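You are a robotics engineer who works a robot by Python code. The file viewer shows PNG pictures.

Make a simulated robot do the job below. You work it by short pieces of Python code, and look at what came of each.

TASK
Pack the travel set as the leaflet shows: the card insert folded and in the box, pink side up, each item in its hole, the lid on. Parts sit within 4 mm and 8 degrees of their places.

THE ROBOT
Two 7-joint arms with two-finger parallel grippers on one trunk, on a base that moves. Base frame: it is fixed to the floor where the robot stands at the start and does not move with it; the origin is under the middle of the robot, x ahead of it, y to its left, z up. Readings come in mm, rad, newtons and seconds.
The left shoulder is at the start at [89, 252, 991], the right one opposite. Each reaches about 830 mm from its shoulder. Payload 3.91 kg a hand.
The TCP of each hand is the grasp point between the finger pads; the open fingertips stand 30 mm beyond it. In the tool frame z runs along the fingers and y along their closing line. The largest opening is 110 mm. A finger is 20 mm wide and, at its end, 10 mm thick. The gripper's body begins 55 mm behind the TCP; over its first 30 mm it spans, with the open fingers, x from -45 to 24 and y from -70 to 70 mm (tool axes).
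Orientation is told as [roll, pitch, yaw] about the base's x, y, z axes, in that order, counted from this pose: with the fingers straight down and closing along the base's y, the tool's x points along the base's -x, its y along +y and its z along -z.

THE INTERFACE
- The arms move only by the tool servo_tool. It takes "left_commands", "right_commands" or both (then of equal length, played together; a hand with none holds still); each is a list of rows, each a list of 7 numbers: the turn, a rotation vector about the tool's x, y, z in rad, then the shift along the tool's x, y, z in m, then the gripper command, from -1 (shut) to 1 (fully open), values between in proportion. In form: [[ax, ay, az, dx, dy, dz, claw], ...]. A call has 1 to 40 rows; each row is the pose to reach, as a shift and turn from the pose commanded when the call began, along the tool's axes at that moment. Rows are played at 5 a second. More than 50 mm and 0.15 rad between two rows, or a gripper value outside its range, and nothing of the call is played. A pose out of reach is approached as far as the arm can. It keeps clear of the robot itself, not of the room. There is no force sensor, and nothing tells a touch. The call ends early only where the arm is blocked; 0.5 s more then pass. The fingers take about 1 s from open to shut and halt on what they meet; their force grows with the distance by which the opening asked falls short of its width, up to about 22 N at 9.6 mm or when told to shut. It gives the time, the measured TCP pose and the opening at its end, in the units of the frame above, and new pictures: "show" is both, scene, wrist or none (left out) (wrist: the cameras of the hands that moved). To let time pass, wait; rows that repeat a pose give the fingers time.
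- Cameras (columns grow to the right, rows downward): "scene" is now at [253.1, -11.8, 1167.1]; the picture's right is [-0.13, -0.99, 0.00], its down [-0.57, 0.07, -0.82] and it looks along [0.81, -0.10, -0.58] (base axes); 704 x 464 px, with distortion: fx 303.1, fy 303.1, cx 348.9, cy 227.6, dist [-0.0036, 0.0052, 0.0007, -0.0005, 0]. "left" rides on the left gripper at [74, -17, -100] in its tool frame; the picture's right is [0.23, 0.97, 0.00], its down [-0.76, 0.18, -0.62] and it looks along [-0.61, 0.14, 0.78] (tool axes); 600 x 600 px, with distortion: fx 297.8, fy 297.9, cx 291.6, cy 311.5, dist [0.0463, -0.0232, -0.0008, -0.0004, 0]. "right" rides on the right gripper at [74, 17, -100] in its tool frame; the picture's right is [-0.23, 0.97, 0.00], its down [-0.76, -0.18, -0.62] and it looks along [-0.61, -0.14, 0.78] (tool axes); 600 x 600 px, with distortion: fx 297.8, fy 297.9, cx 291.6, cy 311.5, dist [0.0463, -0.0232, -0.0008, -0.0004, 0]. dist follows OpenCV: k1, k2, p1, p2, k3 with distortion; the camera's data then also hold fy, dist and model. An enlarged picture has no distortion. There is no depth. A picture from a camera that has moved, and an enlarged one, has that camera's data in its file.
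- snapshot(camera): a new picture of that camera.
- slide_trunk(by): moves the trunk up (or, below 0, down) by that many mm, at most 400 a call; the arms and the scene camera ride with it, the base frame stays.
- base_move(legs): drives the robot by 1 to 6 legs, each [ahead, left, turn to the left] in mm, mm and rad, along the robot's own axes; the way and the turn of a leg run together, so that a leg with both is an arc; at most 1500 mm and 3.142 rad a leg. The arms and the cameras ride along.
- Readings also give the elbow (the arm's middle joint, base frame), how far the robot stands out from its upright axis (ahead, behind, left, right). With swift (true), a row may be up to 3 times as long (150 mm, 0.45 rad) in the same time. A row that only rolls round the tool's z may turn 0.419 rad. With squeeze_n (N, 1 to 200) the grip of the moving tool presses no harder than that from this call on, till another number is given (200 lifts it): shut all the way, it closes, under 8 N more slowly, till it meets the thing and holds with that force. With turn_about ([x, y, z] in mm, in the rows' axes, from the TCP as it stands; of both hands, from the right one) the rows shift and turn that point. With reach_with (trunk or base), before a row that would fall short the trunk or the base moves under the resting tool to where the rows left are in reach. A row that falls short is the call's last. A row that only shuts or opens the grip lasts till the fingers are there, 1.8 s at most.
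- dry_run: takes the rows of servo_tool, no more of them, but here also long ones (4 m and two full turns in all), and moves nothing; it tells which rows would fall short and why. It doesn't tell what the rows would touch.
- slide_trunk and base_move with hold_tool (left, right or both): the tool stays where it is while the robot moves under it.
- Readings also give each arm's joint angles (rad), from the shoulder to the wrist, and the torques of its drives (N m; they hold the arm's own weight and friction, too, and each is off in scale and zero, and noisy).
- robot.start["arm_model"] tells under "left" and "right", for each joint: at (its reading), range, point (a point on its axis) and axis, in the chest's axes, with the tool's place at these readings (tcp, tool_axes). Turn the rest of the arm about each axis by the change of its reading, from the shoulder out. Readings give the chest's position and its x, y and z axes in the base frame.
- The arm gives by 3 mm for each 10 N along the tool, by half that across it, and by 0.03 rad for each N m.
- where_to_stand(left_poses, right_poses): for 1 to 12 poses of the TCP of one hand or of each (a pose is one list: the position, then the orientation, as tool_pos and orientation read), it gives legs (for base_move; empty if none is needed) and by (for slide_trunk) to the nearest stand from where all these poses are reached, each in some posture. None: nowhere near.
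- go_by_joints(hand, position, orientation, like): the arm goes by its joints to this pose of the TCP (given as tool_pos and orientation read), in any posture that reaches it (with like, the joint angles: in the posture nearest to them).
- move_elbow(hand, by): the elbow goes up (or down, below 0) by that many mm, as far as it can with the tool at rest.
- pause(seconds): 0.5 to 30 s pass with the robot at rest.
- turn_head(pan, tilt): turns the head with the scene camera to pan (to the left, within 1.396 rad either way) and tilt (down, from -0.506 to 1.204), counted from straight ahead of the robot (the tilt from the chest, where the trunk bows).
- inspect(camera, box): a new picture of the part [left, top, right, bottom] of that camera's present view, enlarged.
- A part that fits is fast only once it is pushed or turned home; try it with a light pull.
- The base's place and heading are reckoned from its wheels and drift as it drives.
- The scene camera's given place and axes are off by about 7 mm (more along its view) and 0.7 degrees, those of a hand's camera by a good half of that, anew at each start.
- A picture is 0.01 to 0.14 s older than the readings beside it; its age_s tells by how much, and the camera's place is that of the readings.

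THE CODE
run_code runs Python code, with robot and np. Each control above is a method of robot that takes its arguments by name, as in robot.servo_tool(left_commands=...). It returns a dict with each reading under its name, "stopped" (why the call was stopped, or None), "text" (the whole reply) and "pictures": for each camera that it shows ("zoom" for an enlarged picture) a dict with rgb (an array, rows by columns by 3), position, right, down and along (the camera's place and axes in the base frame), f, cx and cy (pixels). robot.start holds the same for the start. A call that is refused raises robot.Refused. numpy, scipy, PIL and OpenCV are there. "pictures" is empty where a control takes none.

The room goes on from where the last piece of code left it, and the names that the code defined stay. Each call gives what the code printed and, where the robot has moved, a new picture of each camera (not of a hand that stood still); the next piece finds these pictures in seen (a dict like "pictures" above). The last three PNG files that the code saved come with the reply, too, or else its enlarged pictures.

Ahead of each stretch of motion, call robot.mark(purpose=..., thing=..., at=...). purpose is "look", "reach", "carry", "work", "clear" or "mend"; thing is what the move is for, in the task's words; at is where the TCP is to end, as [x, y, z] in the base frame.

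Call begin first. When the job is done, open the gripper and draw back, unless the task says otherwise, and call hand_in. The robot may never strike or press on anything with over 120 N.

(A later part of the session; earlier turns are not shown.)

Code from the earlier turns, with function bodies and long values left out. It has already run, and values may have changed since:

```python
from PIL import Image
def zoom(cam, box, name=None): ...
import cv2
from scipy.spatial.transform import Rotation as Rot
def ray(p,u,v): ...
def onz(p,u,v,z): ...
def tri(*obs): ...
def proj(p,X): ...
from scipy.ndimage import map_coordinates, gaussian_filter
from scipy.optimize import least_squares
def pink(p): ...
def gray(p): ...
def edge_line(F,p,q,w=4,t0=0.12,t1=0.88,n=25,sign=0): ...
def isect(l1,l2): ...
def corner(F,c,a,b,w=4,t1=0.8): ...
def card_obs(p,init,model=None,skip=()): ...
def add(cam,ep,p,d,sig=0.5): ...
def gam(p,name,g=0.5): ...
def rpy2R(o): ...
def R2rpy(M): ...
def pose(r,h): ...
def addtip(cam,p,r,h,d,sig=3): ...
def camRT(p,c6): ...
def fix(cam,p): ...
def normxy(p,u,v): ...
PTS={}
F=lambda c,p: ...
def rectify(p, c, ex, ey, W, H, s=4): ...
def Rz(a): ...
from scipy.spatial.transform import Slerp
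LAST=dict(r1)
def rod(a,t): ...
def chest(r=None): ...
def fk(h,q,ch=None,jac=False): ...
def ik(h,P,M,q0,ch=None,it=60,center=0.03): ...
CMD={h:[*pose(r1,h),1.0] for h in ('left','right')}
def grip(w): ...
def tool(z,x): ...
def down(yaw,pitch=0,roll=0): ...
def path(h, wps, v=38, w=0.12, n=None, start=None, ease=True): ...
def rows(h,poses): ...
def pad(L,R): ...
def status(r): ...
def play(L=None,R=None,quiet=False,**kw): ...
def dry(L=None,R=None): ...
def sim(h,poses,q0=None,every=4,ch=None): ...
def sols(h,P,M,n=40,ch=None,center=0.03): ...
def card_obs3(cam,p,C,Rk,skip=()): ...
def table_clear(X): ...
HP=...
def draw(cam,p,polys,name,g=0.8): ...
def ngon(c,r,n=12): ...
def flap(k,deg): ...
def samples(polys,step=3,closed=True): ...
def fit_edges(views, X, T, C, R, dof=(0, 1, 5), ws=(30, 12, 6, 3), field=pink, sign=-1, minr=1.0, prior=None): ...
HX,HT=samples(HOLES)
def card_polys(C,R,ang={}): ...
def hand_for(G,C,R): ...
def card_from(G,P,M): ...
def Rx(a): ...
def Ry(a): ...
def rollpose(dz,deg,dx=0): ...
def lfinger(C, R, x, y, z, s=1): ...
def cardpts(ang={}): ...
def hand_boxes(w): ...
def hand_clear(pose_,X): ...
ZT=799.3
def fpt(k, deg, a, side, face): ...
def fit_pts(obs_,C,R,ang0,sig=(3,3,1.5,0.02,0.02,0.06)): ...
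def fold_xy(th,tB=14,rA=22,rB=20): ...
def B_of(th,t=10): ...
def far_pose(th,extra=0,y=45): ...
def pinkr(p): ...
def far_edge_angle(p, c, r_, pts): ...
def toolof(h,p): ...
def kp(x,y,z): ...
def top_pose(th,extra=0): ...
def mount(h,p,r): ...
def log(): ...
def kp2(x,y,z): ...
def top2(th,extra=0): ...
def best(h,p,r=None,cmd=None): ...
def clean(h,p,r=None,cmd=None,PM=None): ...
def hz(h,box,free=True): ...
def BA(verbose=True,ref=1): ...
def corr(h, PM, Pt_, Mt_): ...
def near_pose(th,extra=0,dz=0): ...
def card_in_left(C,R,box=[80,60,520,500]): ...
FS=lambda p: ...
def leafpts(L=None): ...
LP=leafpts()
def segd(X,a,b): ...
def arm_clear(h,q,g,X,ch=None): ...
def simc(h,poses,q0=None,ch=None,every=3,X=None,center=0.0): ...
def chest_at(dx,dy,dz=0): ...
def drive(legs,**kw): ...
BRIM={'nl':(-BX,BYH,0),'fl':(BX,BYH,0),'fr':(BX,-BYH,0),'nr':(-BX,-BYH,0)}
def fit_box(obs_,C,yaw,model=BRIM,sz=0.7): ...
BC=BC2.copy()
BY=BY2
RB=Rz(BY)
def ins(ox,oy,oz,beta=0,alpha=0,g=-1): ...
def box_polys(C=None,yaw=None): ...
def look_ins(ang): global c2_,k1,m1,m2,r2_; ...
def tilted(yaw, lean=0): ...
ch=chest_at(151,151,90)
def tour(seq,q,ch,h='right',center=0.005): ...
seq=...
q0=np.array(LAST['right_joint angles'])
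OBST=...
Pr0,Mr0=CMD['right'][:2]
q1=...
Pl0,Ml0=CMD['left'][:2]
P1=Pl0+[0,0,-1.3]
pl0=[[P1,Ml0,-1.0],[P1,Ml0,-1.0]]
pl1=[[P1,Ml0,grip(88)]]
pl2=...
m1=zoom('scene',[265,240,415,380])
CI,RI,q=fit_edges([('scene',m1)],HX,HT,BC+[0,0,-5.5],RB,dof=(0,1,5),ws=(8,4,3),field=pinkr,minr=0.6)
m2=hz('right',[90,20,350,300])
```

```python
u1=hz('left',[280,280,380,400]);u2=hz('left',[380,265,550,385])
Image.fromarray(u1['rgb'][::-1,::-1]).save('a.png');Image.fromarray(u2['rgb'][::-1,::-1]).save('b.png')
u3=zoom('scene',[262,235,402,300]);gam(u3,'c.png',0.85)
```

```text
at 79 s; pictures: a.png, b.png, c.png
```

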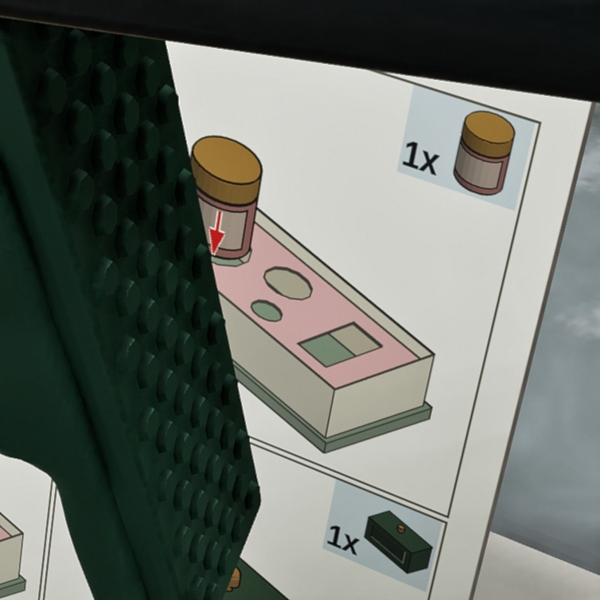

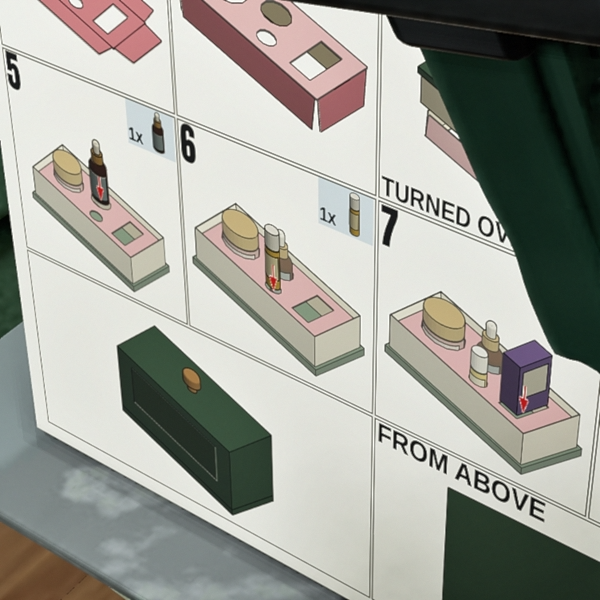

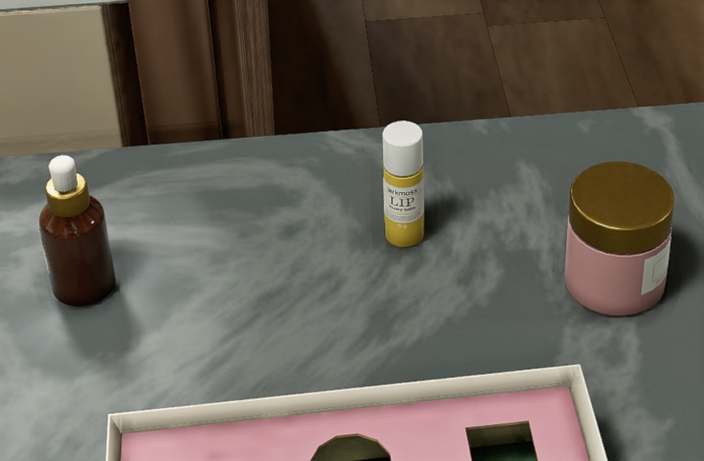

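```python
v1=hz('right',[205,120,305,220]);v2=hz('right',[215,195,315,295]);v3=hz('right',[155,0,255,100])
gam(v1,'a.png',0.8);gam(v2,'b.png',0.8);gam(v3,'c.png',0.8)
for k in ('jar_top','lip_top','drop_top'): print(k,PTS[k])
print(onz(fix('scene',u3),622,195,852.3),onz(fix('scene',u3),402,135,864.5),onz(fix('scene',u3),62,162,877))
```

```text
jar_top [ 896.569 -600.666  852.594]
lip_top [ 930.855 -500.285  864.511]
drop_top [ 903.199 -345.627  877.683]
[ 894.726 -600.862  852.3  ] [ 929.725 -500.625  864.5  ] [ 904.334 -346.536  877.   ]
at 79 s; pictures: a.png, b.png, c.png
```

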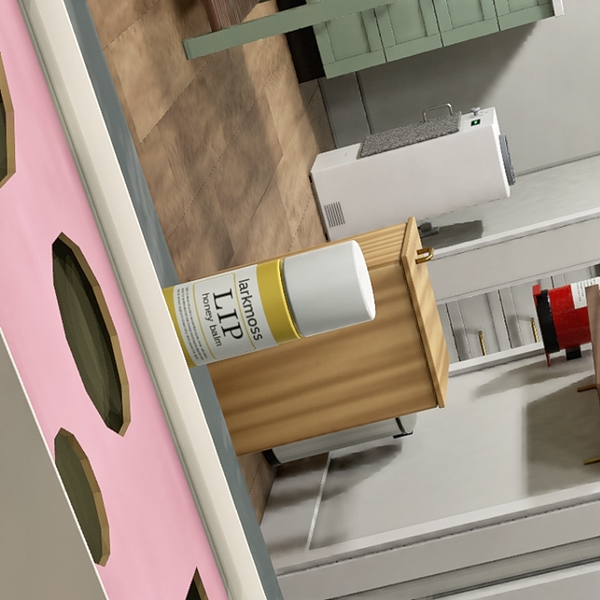

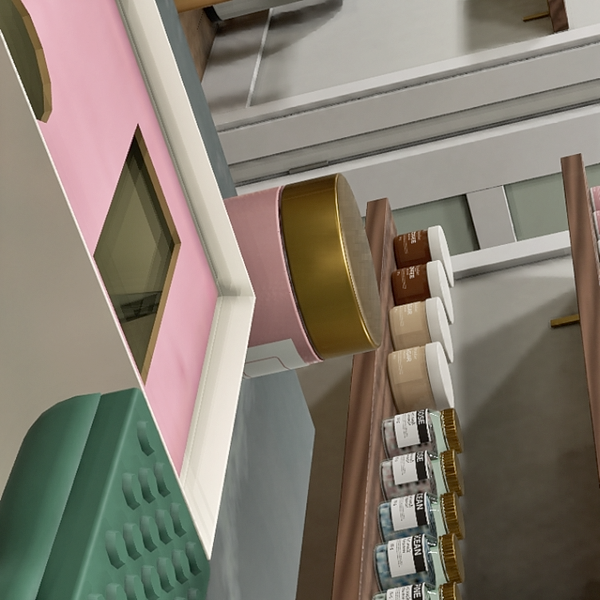

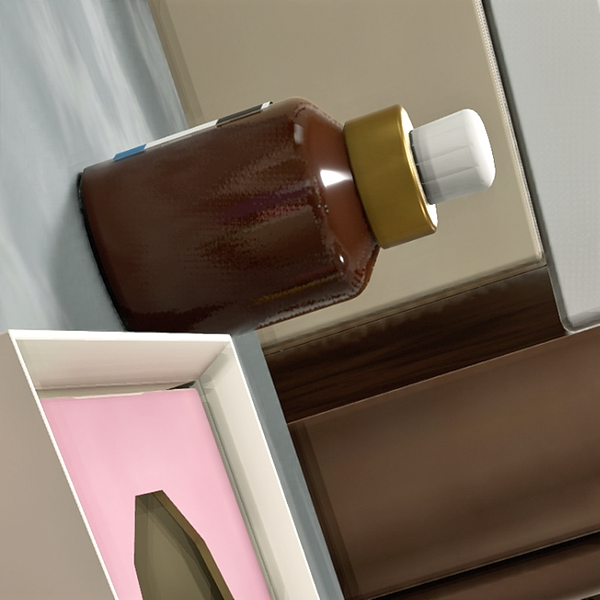

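```python
def rz(cam,p,uv,xy):
    o,d=ray(fix(cam,p),*uv);t=((np.array(xy)-o[:2])@d[:2])/(d[:2]@d[:2]);X=o+t*d
    return round(float(np.cross(d[:2]/np.linalg.norm(d[:2]),X[:2]-xy)),1),round(float(X[2]-ZT),1)
ZT=799.5
IT={'jar':np.array([895.3,-601.]),'lip':np.array([930.,-500.8]),'drop':np.array([904.,-346.6])}
print('drop',[rz('right',v3,uv,IT['drop']) for uv in [(80,172),(128,328),(295,97),(357,295),(345,122),(380,248),(400,105),(437,231),(412,127),(428,205),(470,108),(491,186),(492,146)]])
print('lip',[rz('right',v1,uv,IT['lip']) for uv in [(165,287),(190,366),(280,258),(300,338),(355,240),(375,319)]])
print('jar',[rz('right',v2,uv,IT['jar']) for uv in [(228,199),(243,378),(280,186),(318,361),(338,173),(379,347)]])
def az(cam,p,uv,xy,rad):
    o,d=ray(fix(cam,p),*uv);a=d[:2]@d[:2];b=2*d[:2]@(o[:2]-xy);c=(o[:2]-xy)@(o[:2]-xy)-rad**2;t=(-b-np.sqrt(max(0,b*b-4*a*c)))/2/a;X=o+t*d
    return round(np.degrees(np.arctan2(X[1]-xy[1],X[0]-xy[0]))%360,1)
print('jar label edge',az('right',v2,(291,339),IT['jar'],22.5),az('scene',u3,(643,275),IT['jar'],22.5))
print('lip label centre',az('right',v1,(229,314),IT['lip'],8.2),az('right',v1,(252,309),IT['lip'],8.2),az('scene',u3,(402,203),IT['lip'],8.2))
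print('drop label edge',az('right',v3,(190,135),IT['drop'],13.8),az('scene',u3,(49,250),IT['drop'],13.8))
```

```text
drop [(14.3, -0.3), (-9.0, -2.6), (14.6, 44.5), (-14.8, 44.5), (9.2, 52.3), (-9.2, 51.7), (9.1, 63.4), (-9.4, 63.6), (5.7, 64.4), (-5.4, 63.3), (5.6, 76.2), (-5.6, 76.2), (-0.3, 78.4)]
lip [(9.3, 14.9), (-10.1, 15.6), (9.0, 46.0), (-10.1, 45.8), (8.7, 65.9), (-10.1, 66.1)]
jar [(22.5, 23.9), (-25.3, 16.3), (22.8, 38.7), (-25.0, 38.2), (22.8, 55.1), (-24.8, 55.8)]
jar label edge 209.3 202.6
lip label centre 175.3 176.7 172.6
drop label edge 101.3 124.0
at 79 s; pictures: none, as the robot has not moved
```

```python
robot.mark(purpose="reach", thing="jar", at=[896,-601,868])
r=robot.slide_trunk(by=90);LAST.update({k:v for k,v in r.items() if k!='pictures'})
for h in CMD: CMD[h][0],CMD[h][1]=pose(r,h)
status(r);print(r['chest axes'],r['trunk travel left (down, up)'],r['stands out'])
q0=np.array(LAST['right_joint angles'])
Pw=np.array([700,-800,1010.]);Mw=tilted(50)
q1,e,ea,ps=ik('right',Pw,Mw,[1.6,0.7,-1.8,1.6,1.6,-1.3,-0.2],center=0.0);print(q1,e,ps[3])
Pl_,Ml_=pose(LAST,'left');LH=Pl_+HP@Ml_.T
for s in np.linspace(0,1,11):
    q=q0+(q1-q0)*s;p_,m_=fk('right',q);print(np.round(p_),round(table_clear(p_+HP@m_.T)),[round(min(arm_clear('right',q,0,X))) for X in (OBST,LP,LH)])
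```

```text
left [ 563.7 -318.3 1213.7] rpy [0.001, 0.0, 0.302] w 59.6 err [0. 0. 0.] [0. 0. 0.] q [ 1.88  0.56 -1.14  1.83 -1.38  2.01 -1.6 ] elb [447.5, -69.5, 1272.4]
right [ 536.3 -496.2  998.1] rpy [1.573, 0.002, -1.516] w 44.2 err [0. 0. 0.] [0. 0. 0.] q [ 0.56  0.3  -1.32  2.12  2.01  1.47 -0.32] elb [320.7, -809.8, 928.0]
t 80.6 stopped None chest [164.4, -496.6, 1239.4]
[[0.9695, 0.0717, -0.2343], [-0.0738, 0.9973, -0.0002], [0.2337, 0.0175, 0.9722]] [-490.0, 25.0] [464.0, 280.0, 481.0, 388.0]
[ 1.85   0.909 -1.737  1.539  1.601 -1.439 -0.173] 2.5421149729252077e-13 [ 447.723 -973.35  1239.517]
[ 537. -497.  997.] 134 [167, 224, 171]
[ 558. -458. 1023.] 140 [173, 195, 131]
[ 567. -425. 1034.] 132 [168, 161, 108]
[ 572. -405. 1027.] 127 [151, 138, 114]
[ 580. -403. 1007.] 129 [127, 129, 128]
[ 596. -423.  979.] 127 [102, 144, 143]
[ 621. -467.  955.] 110 [81, 172, 171]
[ 651. -532.  941.] 97 [59, 229, 209]
[ 679. -614.  944.] 104 [74, 314, 254]
[ 698. -706.  968.] 137 [135, 389, 301]
[ 700. -800. 1010.] 185 [231, 464, 353]
at 81 s; pictures: scene, right, left
```

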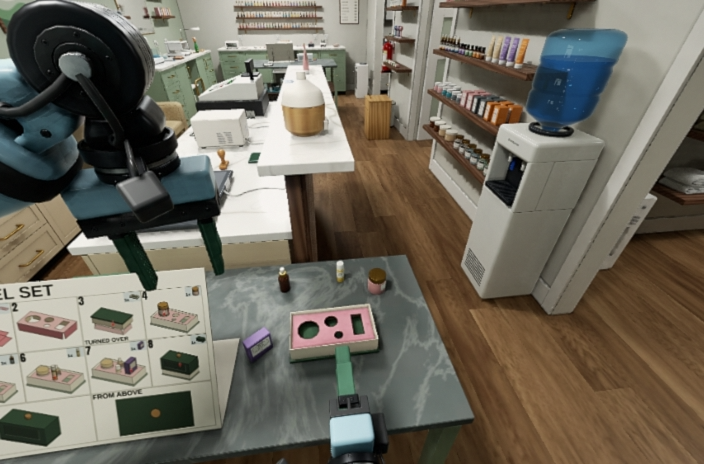

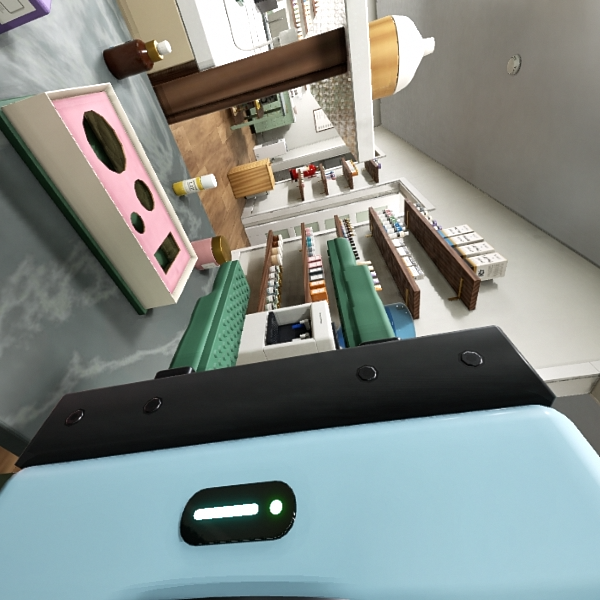

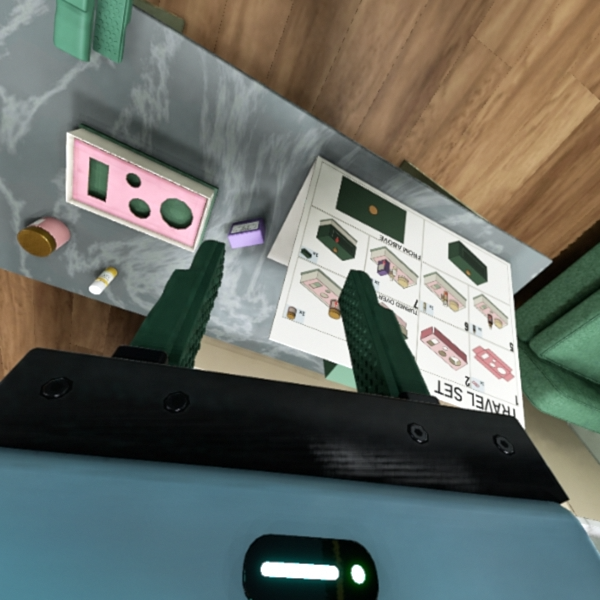

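```python
Pw=np.array([695,-795,1030.])
q1,e,ea,ps=ik('right',Pw,Mw,[1.6,0.7,-1.8,1.6,1.6,-1.3,-0.2],center=0.0)
print(min(fk('right',q0+(q1-q0)*s)[0][2] for s in np.linspace(0,1,21)))
r=robot.go_by_joints(hand='right',position=[float(x) for x in Pw],orientation=[float(x) for x in R2rpy(Mw)],like=[float(x) for x in q1])
LAST.update({k:v for k,v in r.items() if k!='pictures'});CMD['right'][0],CMD['right'][1]=Pw,Mw
status(r)
r=robot.turn_head(pan=-0.2,tilt=1.0);LAST.update({k:v for k,v in r.items() if k!='pictures'});print(r['head pan, tilt'],r['pictures']['scene']['position'],r['pictures']['scene']['along'])
```

```text
955.1435723132015
left [ 561.4 -319.6 1214.1] rpy [0.003, 0.0, 0.302] w 59.6 err [-2.3 -1.3  0.4] [ 0.002  0.001 -0.   ] q [ 1.87  0.56 -1.15  1.83 -1.38  2.   -1.6 ] elb [442.7, -65.8, 1271.3]
right [ 695.4 -794.9 1029.2] rpy [0.002, 0.001, 0.876] w 44.2 err [ 0.4  0.1 -0.8] [0.001 0.002 0.003] q [ 1.84  0.91 -1.68  1.56  1.6  -1.49 -0.16] elb [445.0, -974.4, 1244.4]
t 85.6 stopped None chest [162.5, -497.0, 1241.4]
[-0.201, 1.0] [ 275.3 -503.2 1397.9] [ 0.535 -0.068 -0.842]
at 87 s; pictures: scene, right
```

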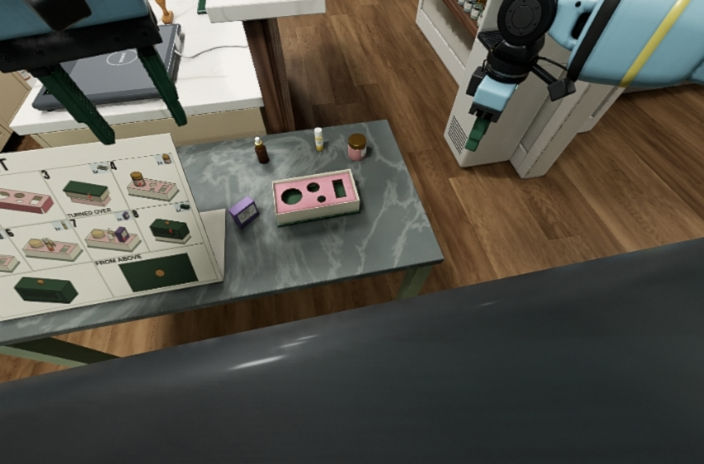

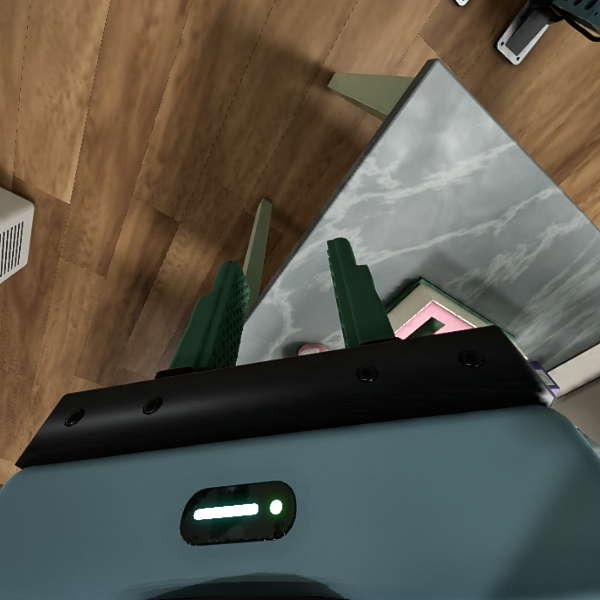

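```python
pR=fix('right',seen['right'])
print('base part',onz(pR,500,55,20),onz(pR,515,65,20),onz(pR,462,5,20),onz(pR,598,38,150),'leg',onz(pR,330,80,0))
def chest_at(dx,dy):
    c,A=chest();return c+Rz(0.073)@np.array([dx,dy,0]),A
LIDC=np.array([866,88,905.])
for dx,dy in ((150,150),(180,150),(180,190),(200,170)):
    ch=chest_at(dx,dy);print('=====',dx,dy,np.round(ch[0]))
    q_=tour([s_ for s_ in seq if s_[0] in('jar','jar in','drop','mid','lip','soap','soap in')],np.array(LAST['right_joint angles']),ch)
    q_=tour([('over',[800,0,1160],tilted(20)),('lid up',LIDC+[0,0,120],tilted(4)),('lid',LIDC,tilted(4)),('lid2',LIDC+[0,0,60],tilted(4)),('lid3',[866,-250,990],tilted(4)),('lid4',[800,-430,1020],tilted(4)),('box',[742,-477,910],tilted(4))],np.array(LAST['left_joint angles']),ch,'left')
```

```text
base part [ 255.81  -391.109   20.   ] [ 241.783 -336.429   20.   ] [ 260.462 -563.902   20.   ] [ 129.073 -282.814  150.   ] leg [ 582.24  -733.954    0.   ]
===== 150 150 [ 301. -337. 1241.]
jar [ 1.55  0.58 -1.71  1.03  1.53 -1.23 -0.33] err 0.0 0.0 elb [ 634. -724. 1161.] clear [323. 308.]
jar in [ 1.46  0.53 -1.64  1.72  1.24 -1.38  2.1 ] err 0.0 0.0 elb [ 634. -706. 1133.] clear [101.  70.]
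drop [ 1.51 -0.07 -1.51  0.52  1.35 -1.36  1.98] err 0.0 0.0 elb [ 651. -510. 1145.] clear [94. 67.]
mid [ 1.59  0.39 -1.56  1.38  1.39 -1.46  1.07] err 0.0 0.0 elb [ 657. -663. 1169.] clear [123.  88.]
lip [ 1.52  0.26 -1.56  0.68  1.44 -1.32  0.16] err 0.0 0.0 elb [ 659. -619. 1145.] clear [165. 151.]
soap [ 1.38  0.33 -1.57  1.5   1.49 -1.24 -1.08] err 0.0 0.0 elb [ 640. -643. 1104.] clear [47. 60.]
soap in [ 1.46  0.67 -1.62  1.49  1.58 -1.53 -2.32] err 0.0 0.0 elb [ 615. -750. 1143.] clear [71. 78.]
over [ 1.87  0.77 -1.33  1.46 -1.55  1.86 -2.17] err 0.0 0.0 elb [ 543.  146. 1262.] clear [151.  99.]
lid up [ 1.71  0.7  -1.46  1.   -1.65  1.58 -2.85] err 0.0 0.0 elb [ 560.  128. 1216.] clear [85. 88.]
lid [ 1.53  0.63 -1.51  0.86 -1.67  1.36 -2.91] err 0.0 0.0 elb [ 566.  108. 1163.] clear [ 4. 77.]
lid2 [ 1.63  0.68 -1.51  0.96 -1.65  1.46 -2.86] err 0.0 0.0 elb [ 561.  122. 1192.] clear [24. 77.]
lid3 [ 1.69  0.12 -1.56  1.   -1.66  1.51 -2.27] err 0.0 0.0 elb [ 632.  -49. 1202.] clear [48. 54.]
lid4 [ 1.75 -0.27 -1.58  0.86 -1.62  1.54 -2.02] err 0.0 0.0 elb [ 622. -178. 1220.] clear [68. 42.]
box [ 1.56 -0.36 -1.71  0.87 -1.71  1.39 -1.88] err 0.0 0.0 elb [ 602. -208. 1161.] clear [ 41. 122.]
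===== 180 150 [ 331. -334. 1241.]
jar [ 1.56  0.68 -1.73  1.22  1.49 -1.22 -0.23] err 0.0 0.0 elb [ 650. -750. 1166.] clear [323. 312.]
jar in [ 1.43  0.56 -1.63  1.84  1.19 -1.41  2.18] err 0.0 0.0 elb [ 656. -715. 1127.] clear [101.  70.]
drop [ 1.49  0.08 -1.5   0.86  1.3  -1.4   2.18] err 0.0 0.0 elb [ 686. -557. 1135.] clear [94. 67.]
mid [ 1.58  0.45 -1.57  1.53  1.37 -1.47  1.16] err 0.0 0.0 elb [ 682. -678. 1168.] clear [132.  88.]
lip [ 1.51  0.39 -1.58  0.97  1.42 -1.32  0.32] err 0.0 0.0 elb [ 681. -661. 1145.] clear [165. 151.]
soap [ 1.38  0.36 -1.61  1.62  1.46 -1.2  -0.99] err 0.0 0.0 elb [ 668. -652. 1105.] clear [47. 60.]
soap in [ 1.47  0.73 -1.66  1.63  1.58 -1.49 -2.25] err 0.0 0.0 elb [ 636. -765. 1148.] clear [71. 78.]
over [ 1.84  0.84 -1.29  1.6  -1.53  1.88 -2.1 ] err 0.0 0.0 elb [ 557.  165. 1256.] clear [138. 104.]
lid up [ 1.69  0.81 -1.44  1.21 -1.66  1.59 -2.75] err 0.0 0.0 elb [ 565.  156. 1212.] clear [83. 88.]
lid [ 1.51  0.75 -1.5   1.09 -1.7   1.36 -2.8 ] err 0.0 0.0 elb [ 570.  141. 1163.] clear [ 5. 77.]
lid2 [ 1.61  0.79 -1.49  1.17 -1.67  1.47 -2.76] err 0.0 0.0 elb [ 566.  152. 1190.] clear [25. 77.]
lid3 [ 1.68  0.19 -1.56  1.2  -1.68  1.52 -2.14] err 0.0 0.0 elb [ 658.  -22. 1198.] clear [47. 54.]
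lid4 [ 1.74 -0.21 -1.57  1.05 -1.63  1.55 -1.89] err 0.0 0.0 elb [ 657. -157. 1218.] clear [59. 42.]
box [ 1.56 -0.32 -1.72  1.04 -1.73  1.39 -1.76] err 0.0 0.0 elb [ 637. -193. 1159.] clear [ 25. 122.]
===== 180 190 [ 328. -294. 1241.]
jar [ 1.55  0.74 -1.72  1.19  1.51 -1.21 -0.32] err 0.0 0.0 elb [ 638. -726. 1167.] clear [319. 288.]
jar in [ 1.43  0.67 -1.64  1.88  1.2  -1.38  2.12] err 0.0 0.0 elb [ 639. -708. 1133.] clear [101.  70.]
drop [ 1.49  0.19 -1.51  0.97  1.31 -1.4   2.17] err 0.0 0.0 elb [ 684. -555. 1136.] clear [94. 67.]
mid [ 1.58  0.55 -1.57  1.57  1.38 -1.45  1.11] err 0.0 0.0 elb [ 669. -670. 1171.] clear [132.  88.]
lip [ 1.51  0.47 -1.58  0.98  1.43 -1.31  0.26] err 0.0 0.0 elb [ 672. -645. 1148.] clear [165. 151.]
soap [ 1.38  0.47 -1.6   1.69  1.47 -1.21 -1.03] err 0.0 0.0 elb [ 657. -648. 1108.] clear [47. 60.]
soap in [ 1.47  0.81 -1.66  1.63  1.57 -1.5  -2.33] err 0.0 0.0 elb [ 618. -748. 1152.] clear [71. 78.]
over [ 1.84  0.76 -1.28  1.61 -1.53  1.88 -2.  ] err 0.0 0.0 elb [ 573.  186. 1255.] clear [136. 105.]
lid up [ 1.68  0.76 -1.43  1.26 -1.67  1.6  -2.66] err 0.0 0.0 elb [ 573.  185. 1210.] clear [82. 88.]
lid [ 1.51  0.71 -1.51  1.15 -1.72  1.37 -2.7 ] err 0.0 0.0 elb [ 576.  170. 1161.] clear [ 4. 77.]
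lid2 [ 1.61  0.75 -1.49  1.22 -1.69  1.47 -2.67] err 0.0 0.0 elb [ 573.  181. 1188.] clear [25. 77.]
lid3 [ 1.68  0.08 -1.56  1.09 -1.68  1.52 -2.14] err 0.0 0.0 elb [ 660.  -21. 1198.] clear [47. 54.]
lid4 [ 1.74 -0.37 -1.57  0.82 -1.63  1.55 -1.96] err 0.0 0.0 elb [ 638. -167. 1218.] clear [59. 42.]
box [ 1.52 -0.4  -1.69  0.79 -1.76  1.41 -1.84] err 50.0 0.08 elb [ 622. -178. 1152.] clear [  9. 120.]
===== 200 170 [ 349. -313. 1241.]
jar [ 1.56  0.77 -1.74  1.32  1.48 -1.21 -0.21] err 0.0 0.0 elb [ 654. -753. 1170.] clear [323. 309.]
jar in [ 1.4   0.64 -1.63  1.93  1.16 -1.42  2.2 ] err 0.0 0.0 elb [ 662. -717. 1125.] clear [101.  70.]
drop [ 1.47  0.2  -1.5   1.06  1.28 -1.42  2.26] err 0.0 0.0 elb [ 704. -575. 1130.] clear [94. 67.]
mid [ 1.57  0.53 -1.57  1.64  1.36 -1.47  1.2 ] err 0.0 0.0 elb [ 692. -683. 1168.] clear [132.  88.]
lip [ 1.51  0.5  -1.59  1.12  1.4  -1.32  0.37] err 0.0 0.0 elb [ 690. -673. 1147.] clear [165. 151.]
soap [ 1.38  0.44 -1.63  1.73  1.44 -1.19 -0.95] err 0.0 0.0 elb [ 681. -655. 1107.] clear [47. 60.]
soap in [ 1.47  0.81 -1.69  1.72  1.57 -1.47 -2.24] err 0.0 0.0 elb [ 640. -765. 1153.] clear [71. 78.]
over [ 1.84  0.85 -1.29  1.7  -1.5   1.88 -2.  ] err 0.0 0.0 elb [ 574.  187. 1255.] clear [131. 108.]
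lid up [ 1.68  0.85 -1.44  1.35 -1.66  1.59 -2.65] err 0.0 0.0 elb [ 574.  187. 1211.] clear [82. 88.]
lid [ 1.5   0.79 -1.51  1.25 -1.72  1.36 -2.68] err 0.0 0.0 elb [ 578.  174. 1164.] clear [ 6. 77.]
lid2 [ 1.6   0.83 -1.49  1.32 -1.68  1.47 -2.66] err 0.0 0.0 elb [ 574.  183. 1190.] clear [26. 77.]
lid3 [ 1.68  0.18 -1.56  1.26 -1.68  1.53 -2.06] err 0.0 0.0 elb [ 678.   -6. 1197.] clear [48. 54.]
lid4 [ 1.74 -0.25 -1.57  1.06 -1.63  1.55 -1.83] err 0.0 0.0 elb [ 672. -149. 1217.] clear [54. 42.]
box [ 1.55 -0.38 -1.73  1.02 -1.74  1.4  -1.72] err 0.0 0.0 elb [ 649. -189. 1159.] clear [ 21. 122.]
at 87 s; pictures: none, as the robot has not moved
```

```python
robot.mark(purpose="reach", thing="jar", at=[896,-601,868])
r=drive([[175,150,0]])
w1=zoom('scene',[330,130,490,300]);w2=hz('right',[180,150,440,410])
```

```text
base [ 155.7   -497.6      0.073] [ 324.2   -334.1      0.067] [570.0, 280.0, 480.0, 567.0]
left [ 726.7 -158.4 1214.6] rpy [0.003, -0.002, 0.299] w 59.6 err [-6.6 -1.1  0.9] [ 0.002 -0.001  0.003] q [ 1.87  0.56 -1.15  1.83 -1.38  2.   -1.6 ] elb [610.9, 93.7, 1272.4]
right [ 858.9 -633.9 1030. ] rpy [0.002, 0.001, 0.873] w 44.2 err [-2.8  0.8  0. ] [0.001 0.002 0.006] q [ 1.84  0.91 -1.68  1.56  1.6  -1.49 -0.16] elb [609.8, -811.3, 1242.6]
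t 89.4 stopped None chest [325.9, -332.8, 1241.0]
at 89 s; pictures: scene, right, left, 248_zoom.png, 249_zoom.png
```

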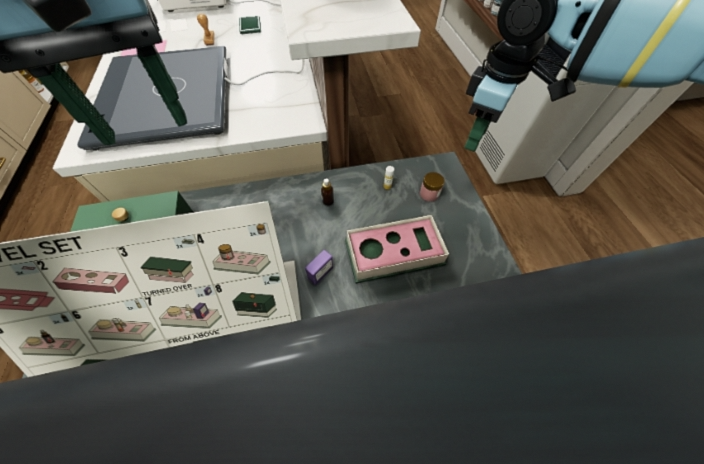

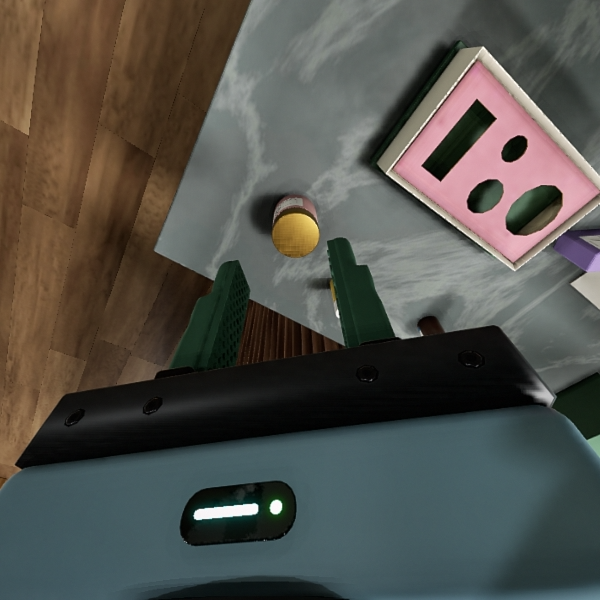

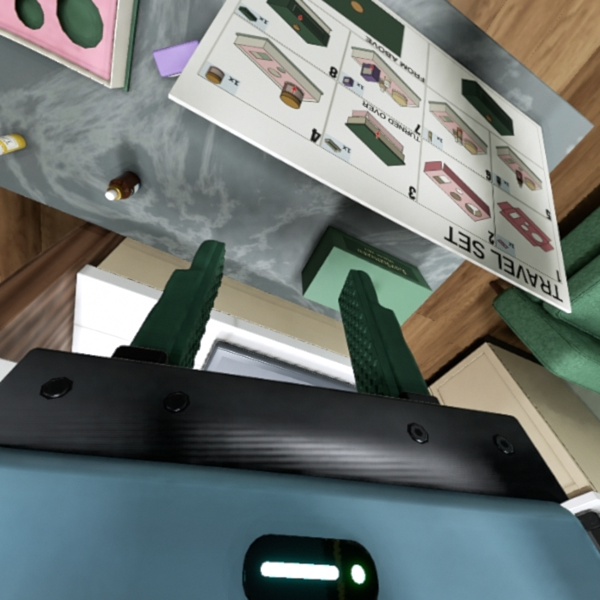

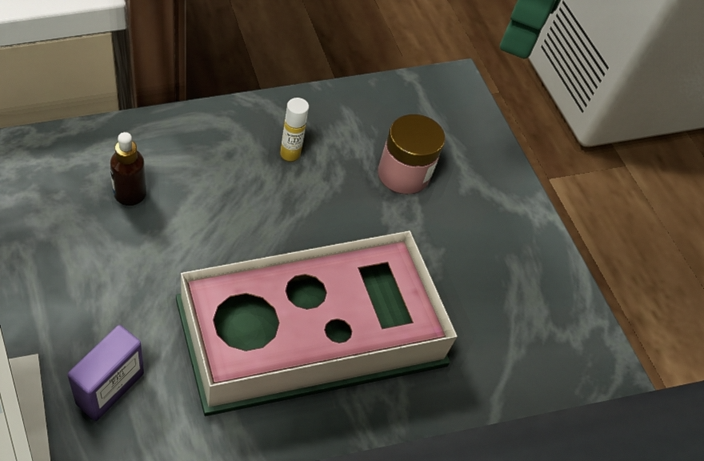

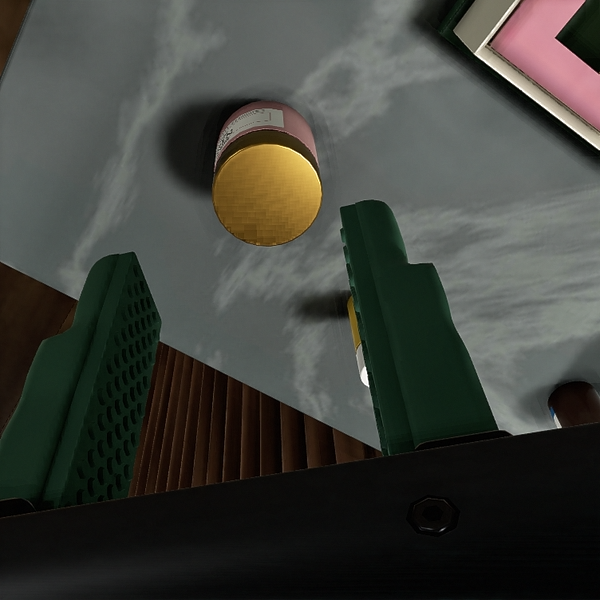

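```python
for h in CMD:
    p=robot.snapshot(camera=h)['pictures'][h];CMD[h][0],CMD[h][1]=best(h,p)
w3=hz('right',[370,30,600,280]);w4=zoom('scene',[340,205,460,285])
for nm,vw in (('right',[('right',w3)]),('scene',[('scene',w4)])):
    c,r_,q=fit_edges(vw,HX,HT,CI,RI,dof=(0,1,5),ws=(25,12,6,3),field=pinkr,minr=0.6);print(nm,q,c,Rot.from_matrix(r_).as_rotvec())
c,r_,q=fit_edges([('right',w3),('scene',w4)],HX,HT,c,r_,dof=(0,1,2,5),ws=(8,6,3),field=pinkr,minr=0.6);print(q,c,Rot.from_matrix(r_).as_rotvec())
CIold,RIold=CI.copy(),RI.copy();CI,RI=c,r_
def reg(X): return CI+RI@RIold.T@(np.array(X,float)-CIold)
def rev_samples(o,base,R_,parts):
    # parts: ('top',r,z,a0,a1) arc with angles counted from the direction to the camera; ('side',r,z0,z1)
    v=R_.T@(o-base);a=np.arctan2(v[1],v[0]);D=np.hypot(v[0],v[1]);X=[];T=[]
    for p in parts:
        if p[0]=='arc':
            for t in a+np.radians(np.linspace(p[3],p[4],max(6,int(abs(p[4]-p[3])/7)))): X.append([p[1]*np.cos(t),p[1]*np.sin(t),p[2]]);T.append([-np.sin(t),np.cos(t),0])
        else:
            for s in (p[4] if len(p)>4 else (1,-1)):
                t=a+s*np.arccos(p[1]/D)
                for z in np.linspace(p[2],p[3],10): X.append([p[1]*np.cos(t),p[1]*np.sin(t),z]);T.append([0,0,1])
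    return np.array(X),np.array(T,float)
def fit_rev(views,base,R_=None,dof=(0,1),ws=(14,8,4,3),minr=0.8,show=None,prior=None):
    # views: (cam,pic,parts)
    R_=np.eye(3) if R_ is None else R_;base=np.array(base,float);dof=list(dof)
    Fs=[gaussian_filter(255*(p['rgb']/255.)**0.6,(0.9,0.9,0)) for c,p,_ in views];Q=[fix(c,p) for c,p,_ in views];b0=base.copy()
    for w in ws:
        data=[]
        for q,Fi,vw in zip(Q,Fs,views):
            X,T=rev_samples(q['position'],base,R_,vw[2]);Wd=base+X@R_.T;U=proj(q,Wd);t=proj(q,Wd+T@R_.T*0.3)-U;t/=np.linalg.norm(t,axis=1)[:,None];n=np.c_[t[:,1],-t[:,0]]
            s=np.arange(-w,w+.01,0.5);Pp=U[:,None,:]+s[None,:,None]*n[:,None,:]
            ok=(Pp.min((1,2))>1)&(Pp[...,0].max(1)<Fi.shape[1]-2)&(Pp[...,1].max(1)<Fi.shape[0]-2)
            g=np.sqrt(sum(np.gradient(map_coordinates(Fi[...,k],[Pp[...,1],Pp[...,0]],order=1),axis=1)**2 for k in range(3)))
            i=g.argmax(1);gm=g.max(1);ok&=(gm>minr)&(i>0)&(i<len(s)-1)
            wt=np.maximum(g-0.5*gm[:,None],0)*(np.abs(s[None]-s[i][:,None])<=2);off=(wt*s).sum(1)/(wt.sum(1)+1e-9)
            data.append((q,X[ok],(U+off[:,None]*n)[ok],n[ok]))
        def upd(x):
            d=np.zeros(7);d[dof]=x;return base+d[:3],Rot.from_rotvec(d[3:6]/100).as_matrix()@R_,d[6]
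        def res(x):
            c,r_,dr=upd(x);out=[]
            for q,X,U,n in data:
                X2=X.copy();X2[:,:2]*=1+dr/np.linalg.norm(X[:,:2],axis=1)[:,None];out.append(((proj(q,c+X2@r_.T)-U)*n).sum(1))
            return np.concatenate(out)
        s=least_squares(res,np.zeros(len(dof)),loss='cauchy',f_scale=max(0.7,w/5));base,R_,dr=upd(s.x)
    if show:
        for (q,X,U,n),vw,nm in zip(data,views,show):
            im=(255*(vw[1]['rgb']/255.)**0.75).astype(np.uint8).copy()
            for u in proj(q,base+X@R_.T): cv2.circle(im,tuple(np.round(u*16).astype(int)),20,(255,0,0),-1,cv2.LINE_AA,4)
            Image.fromarray(im).save(nm)
    print('fit',np.round(base,2),'tilt',np.round(np.degrees(Rot.from_matrix(R_).as_rotvec()[:2]),2),'dr',round(dr,2),'n',len(s.fun),'med',round(float(np.median(np.abs(s.fun))),2))
    return base,R_
JP=[('arc',23.7,53.6,100,260),('side',23.8,5,52)]
w5=hz('right',[245,175,345,275]);w6=zoom('scene',[405,160,460,210])
b0=reg(np.r_[IT['jar'],ZT]);print(b0)
Jb,_=fit_rev([('right',w5,JP)],b0,dof=(0,1,6),ws=(25,14,8,4,3));Jb2,_=fit_rev([('scene',w6,JP)],b0,dof=(0,1,6),ws=(25,14,8,4,3))
Jb,_=fit_rev([('right',w5,JP),('scene',w6,JP)],Jb,dof=(0,1,2,6),show=['a.png','b.png'])
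```

```text
right (118, 1.04) [ 743.505 -476.903  839.9  ] [0.    0.    0.083]
scene (130, 0.91) [ 742.607 -475.273  839.9  ] [0.    0.    0.077]
(254, 0.87) [ 743.214 -476.173  838.335] [0.   0.   0.08]
[ 896.485 -599.633  797.935]
fit [ 895.23 -599.43  797.94] tilt [0. 0.] dr 0.24 n 37 med 0.47
fit [ 895.41 -601.19  797.94] tilt [0. 0.] dr 0.46 n 38 med 0.31
fit [ 893.85 -600.21  799.96] tilt [0. 0.] dr 0.29 n 74 med 0.34
at 89 s; pictures: a.png, b.png
```

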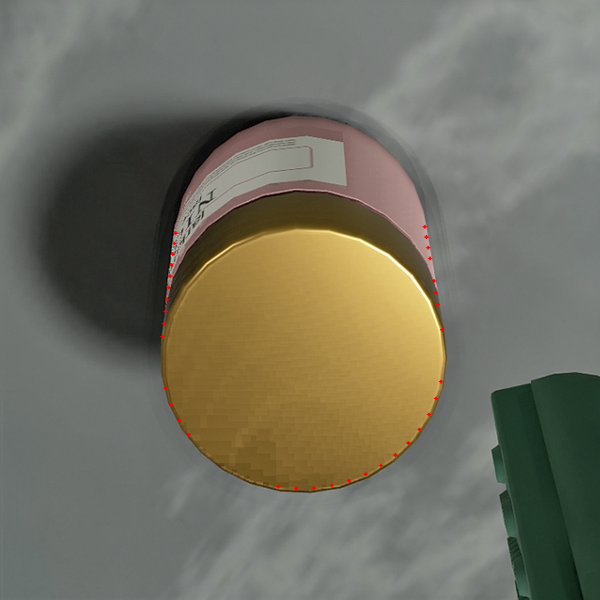

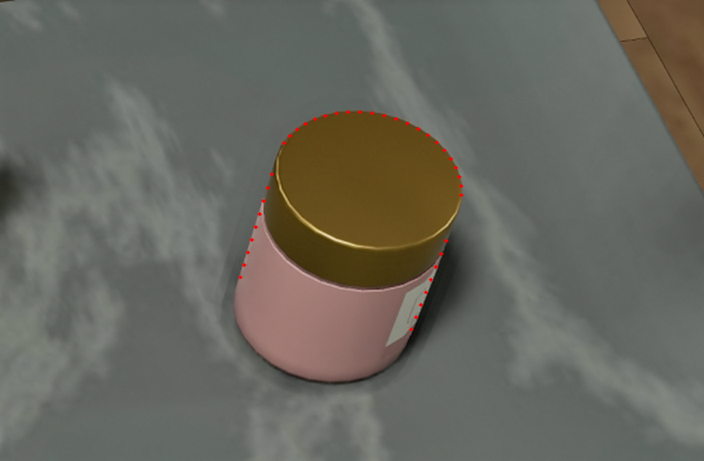

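```python
Jb=np.array([894.5,-600.2,ZT]);Mj=tilted(55)
Pj=Jb+[0,0,37+29.8]
pr=path('right',[(Pj+[-3,-3,62],Mj,grip(72)),(Pj+[0,0,25],None,None),(Pj,None,None)],v=30)
dry(R=pr)
robot.mark(purpose="reach", thing="jar", at=[float(x) for x in Pj])
r=play(R=pr)
w5=hz('right',[170,120,410,360])
JP2=[('arc',24,53.6,150,210),('arc',24,53.6,-35,35),('arc',23.9,38.6,-35,35)]
Jc,_=fit_rev([('right',w5,JP2)],Jb,dof=(0,1),show=['a.png'])
Pt,Mt=w5['tool'];print('jar in tool',Mt.T@(Jc-Pt))
```

```text
dry: every row is in reach
left [ 726.  -159.4 1214.3] rpy [0.003, -0.002, 0.299] w 59.6 err [-0.6 -0.8 -0.6] [0.001 0.001 0.   ] q [ 1.87  0.56 -1.15  1.82 -1.38  2.   -1.6 ] elb [612.8, 95.1, 1271.4]
right [ 893.7 -598.9  866.8] rpy [0.004, 0.002, 0.957] w 72.1 err [-0.8  1.3  0.5] [ 0.001  0.004 -0.003] q [ 1.56  0.66 -1.73  1.21  1.5  -1.22 -0.32] elb [645.3, -743.4, 1165.6]
t 91.5 stopped None chest [326.1, -332.7, 1241.9]
fit [ 895.06 -598.84  799.5 ] tilt [0. 0.] dr 0.0 n 14 med 1.34
jar in tool [-1.442 -0.734 66.84 ]
at 91 s; pictures: scene, right, a.png
```

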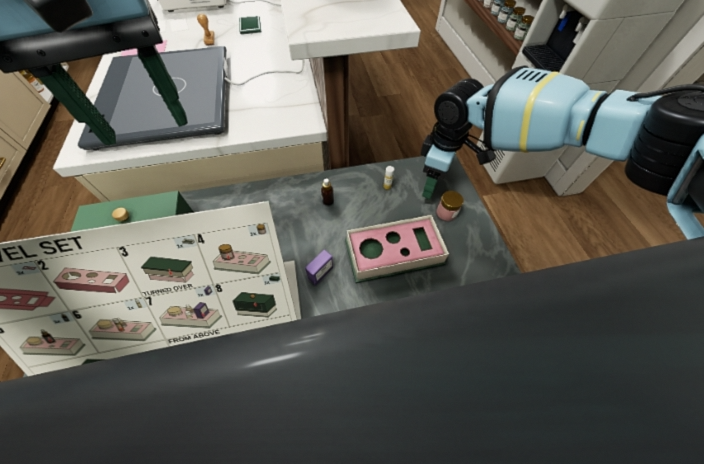

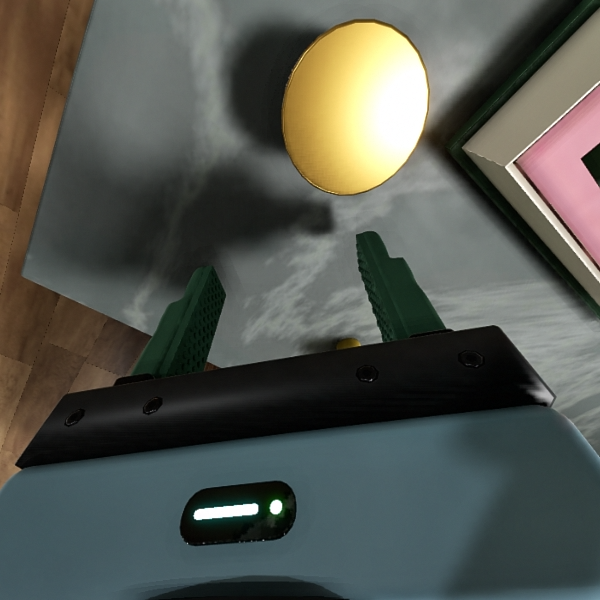

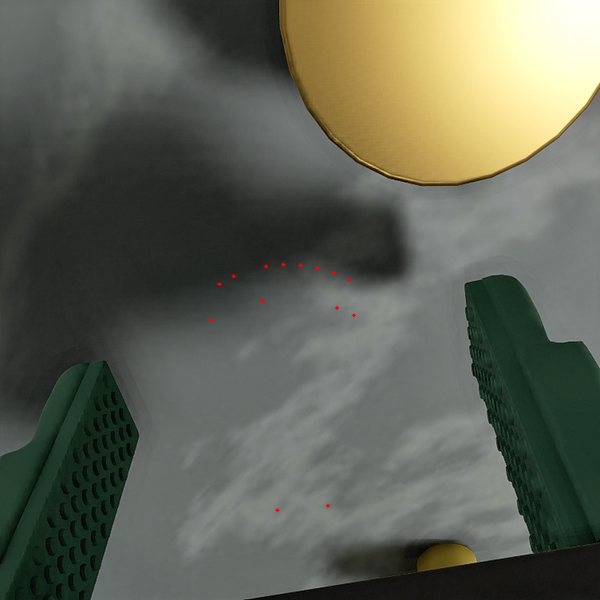

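```python
w5=hz('right',[250,0,460,210]);w6=zoom('scene',[420,178,480,232]);w7=zoom('scene',[290,150,490,300])
b0=onz(fix('right',w5),303,305,ZT+54);b0[2]=ZT;print(b0)
JT=[('arc',24,53.5,0,350)]
Jr,_=fit_rev([('right',w5,JT)],b0,dof=(0,1,6),ws=(30,14,8,4,3),show=['a.png'])
Js,_=fit_rev([('scene',w6,JP)],Jr,dof=(0,1,6),ws=(25,14,8,4,3),show=['b.png'])
print('label edge',az('scene',w6,(430,300),Js[:2],24))
pol=card_polys(CI,RI,{})[:5]+[([reg(np.r_[IT[k],ZT]),reg(np.r_[IT[k],ZT+h])],(255,0,0)) for k,h in (('lip',66),('drop',78))]+[([reg(PTS[k]) for k in ('s_tl','s_tr','s_br','s_bl')],(255,0,0))]
draw('scene',w7,pol,'c.png')
```

```text
[ 826.262 -627.903  799.5  ]
fit [ 829.43 -625.67  799.5 ] tilt [0. 0.] dr -0.03 n 40 med 0.68
fit [ 831.78 -625.68  799.5 ] tilt [0. 0.] dr 0.42 n 39 med 0.4
label edge 230.2
at 91 s; pictures: a.png, b.png, c.png
```

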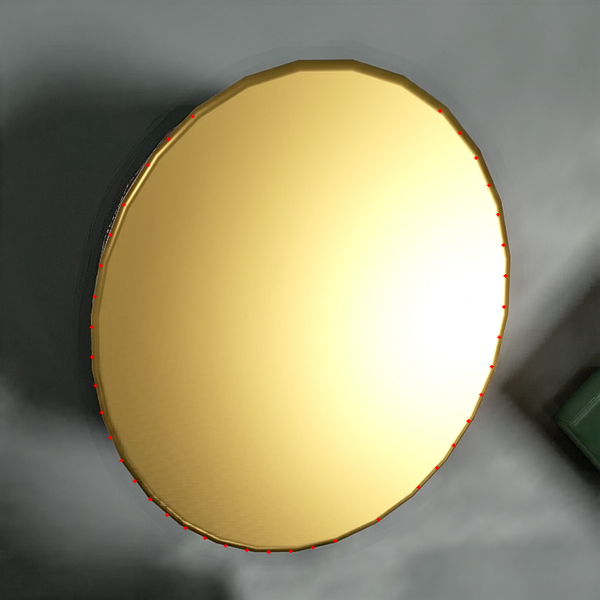

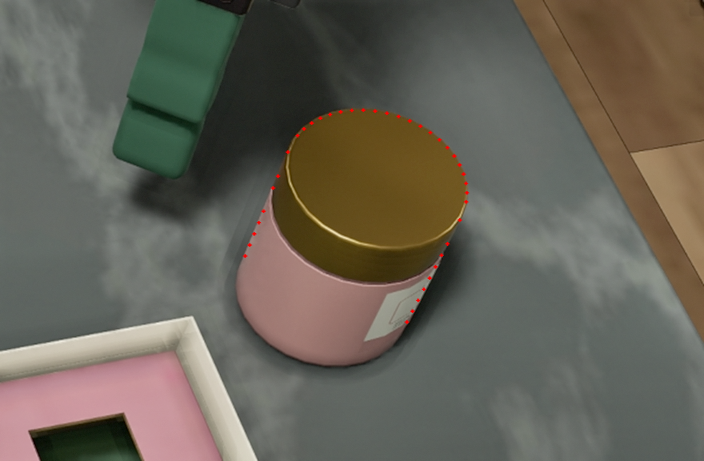

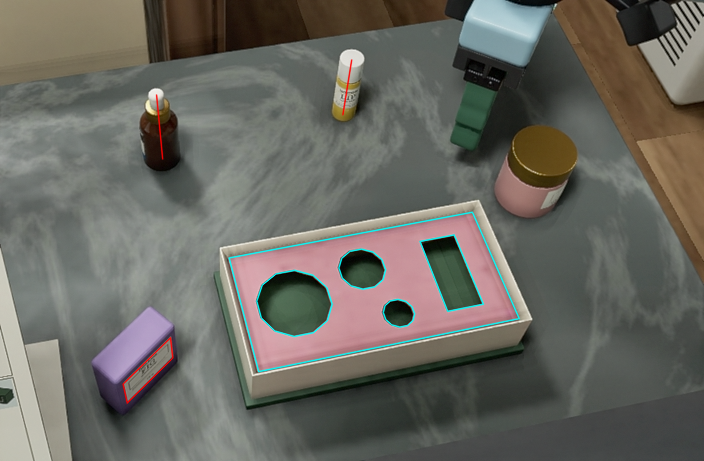

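```python
print('label edge',az('scene',w6,(388,294),Js[:2],24),az('scene',w6,(366,340),Js[:2],24))
Jb=np.array([830.2,-625.7,ZT]);Pj=Jb+[0,0,37+29.8]
d=Mj.T@(Pj-CMD['right'][0]);print(d)
P0=CMD['right'][0]
pr=path('right',[(P0+Mj@[8,d[1]*0.7,0],None,None),(P0+Mj@[26,d[1],0],None,None),(Pj,None,grip(68))],v=17)
def cyl(b,r,z0,z1): return np.array([b+[r*np.cos(a),r*np.sin(a),z] for a in np.linspace(0,2*np.pi,36,endpoint=False) for z in np.linspace(z0,z1,7)])
BCn=CI+[0,0,0];BCn[2]=845.2
RIMP=BCn+samples([np.array(list(BRIM.values()))],3)[0]@RI.T
print([(round(hand_clear(a,cyl(Jb,24,0,54)),1),round(hand_clear(a,RIMP),1)) for a in pr])
robot.mark(purpose="mend", thing="jar", at=[float(x) for x in Pj])
r=play(R=pr)
w5=hz('right',[170,120,410,360])
Jc,_=fit_rev([('right',w5,JP2)],Jb,dof=(0,1),show=['a.png'])
Pt,Mt=w5['tool'];print('jar in tool',Mt.T@(Jc-Pt))
```

```text
label edge 183.4 184.2
[57.769 38.045 -0.   ]
[(np.float64(23.8), np.float64(55.2)), (np.float64(23.5), np.float64(43.6)), (np.float64(22.2), np.float64(31.2)), (np.float64(18.3), np.float64(20.2)), (np.float64(9.4), np.float64(18.6)), (np.float64(9.2), np.float64(22.5)), (np.float64(10.1), np.float64(25.7))]
left [ 726.  -159.3 1214.1] rpy [0.002, -0.002, 0.299] w 59.6 err [-0.6 -0.7 -0.8] [0. 0. 0.] q [ 1.88  0.56 -1.15  1.83 -1.38  2.   -1.6 ] elb [613.8, 98.6, 1272.7]
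right [ 830.4 -626.9  867. ] rpy [-0.001, 0.001, 0.959] w 68.4 err [ 0.2 -1.2  0.7] [-0.001 -0.    -0.001] q [ 1.57  0.87 -1.78  1.54  1.42 -1.18 -0.17] elb [607.9, -801.3, 1178.3]
t 93.4 stopped None chest [327.0, -333.5, 1240.0]
fit [ 829.34 -628.23  799.5 ] tilt [0. 0.] dr 0.0 n 14 med 1.04
jar in tool [ 1.856 -0.434 66.645]
at 93 s; pictures: scene, right, a.png
```

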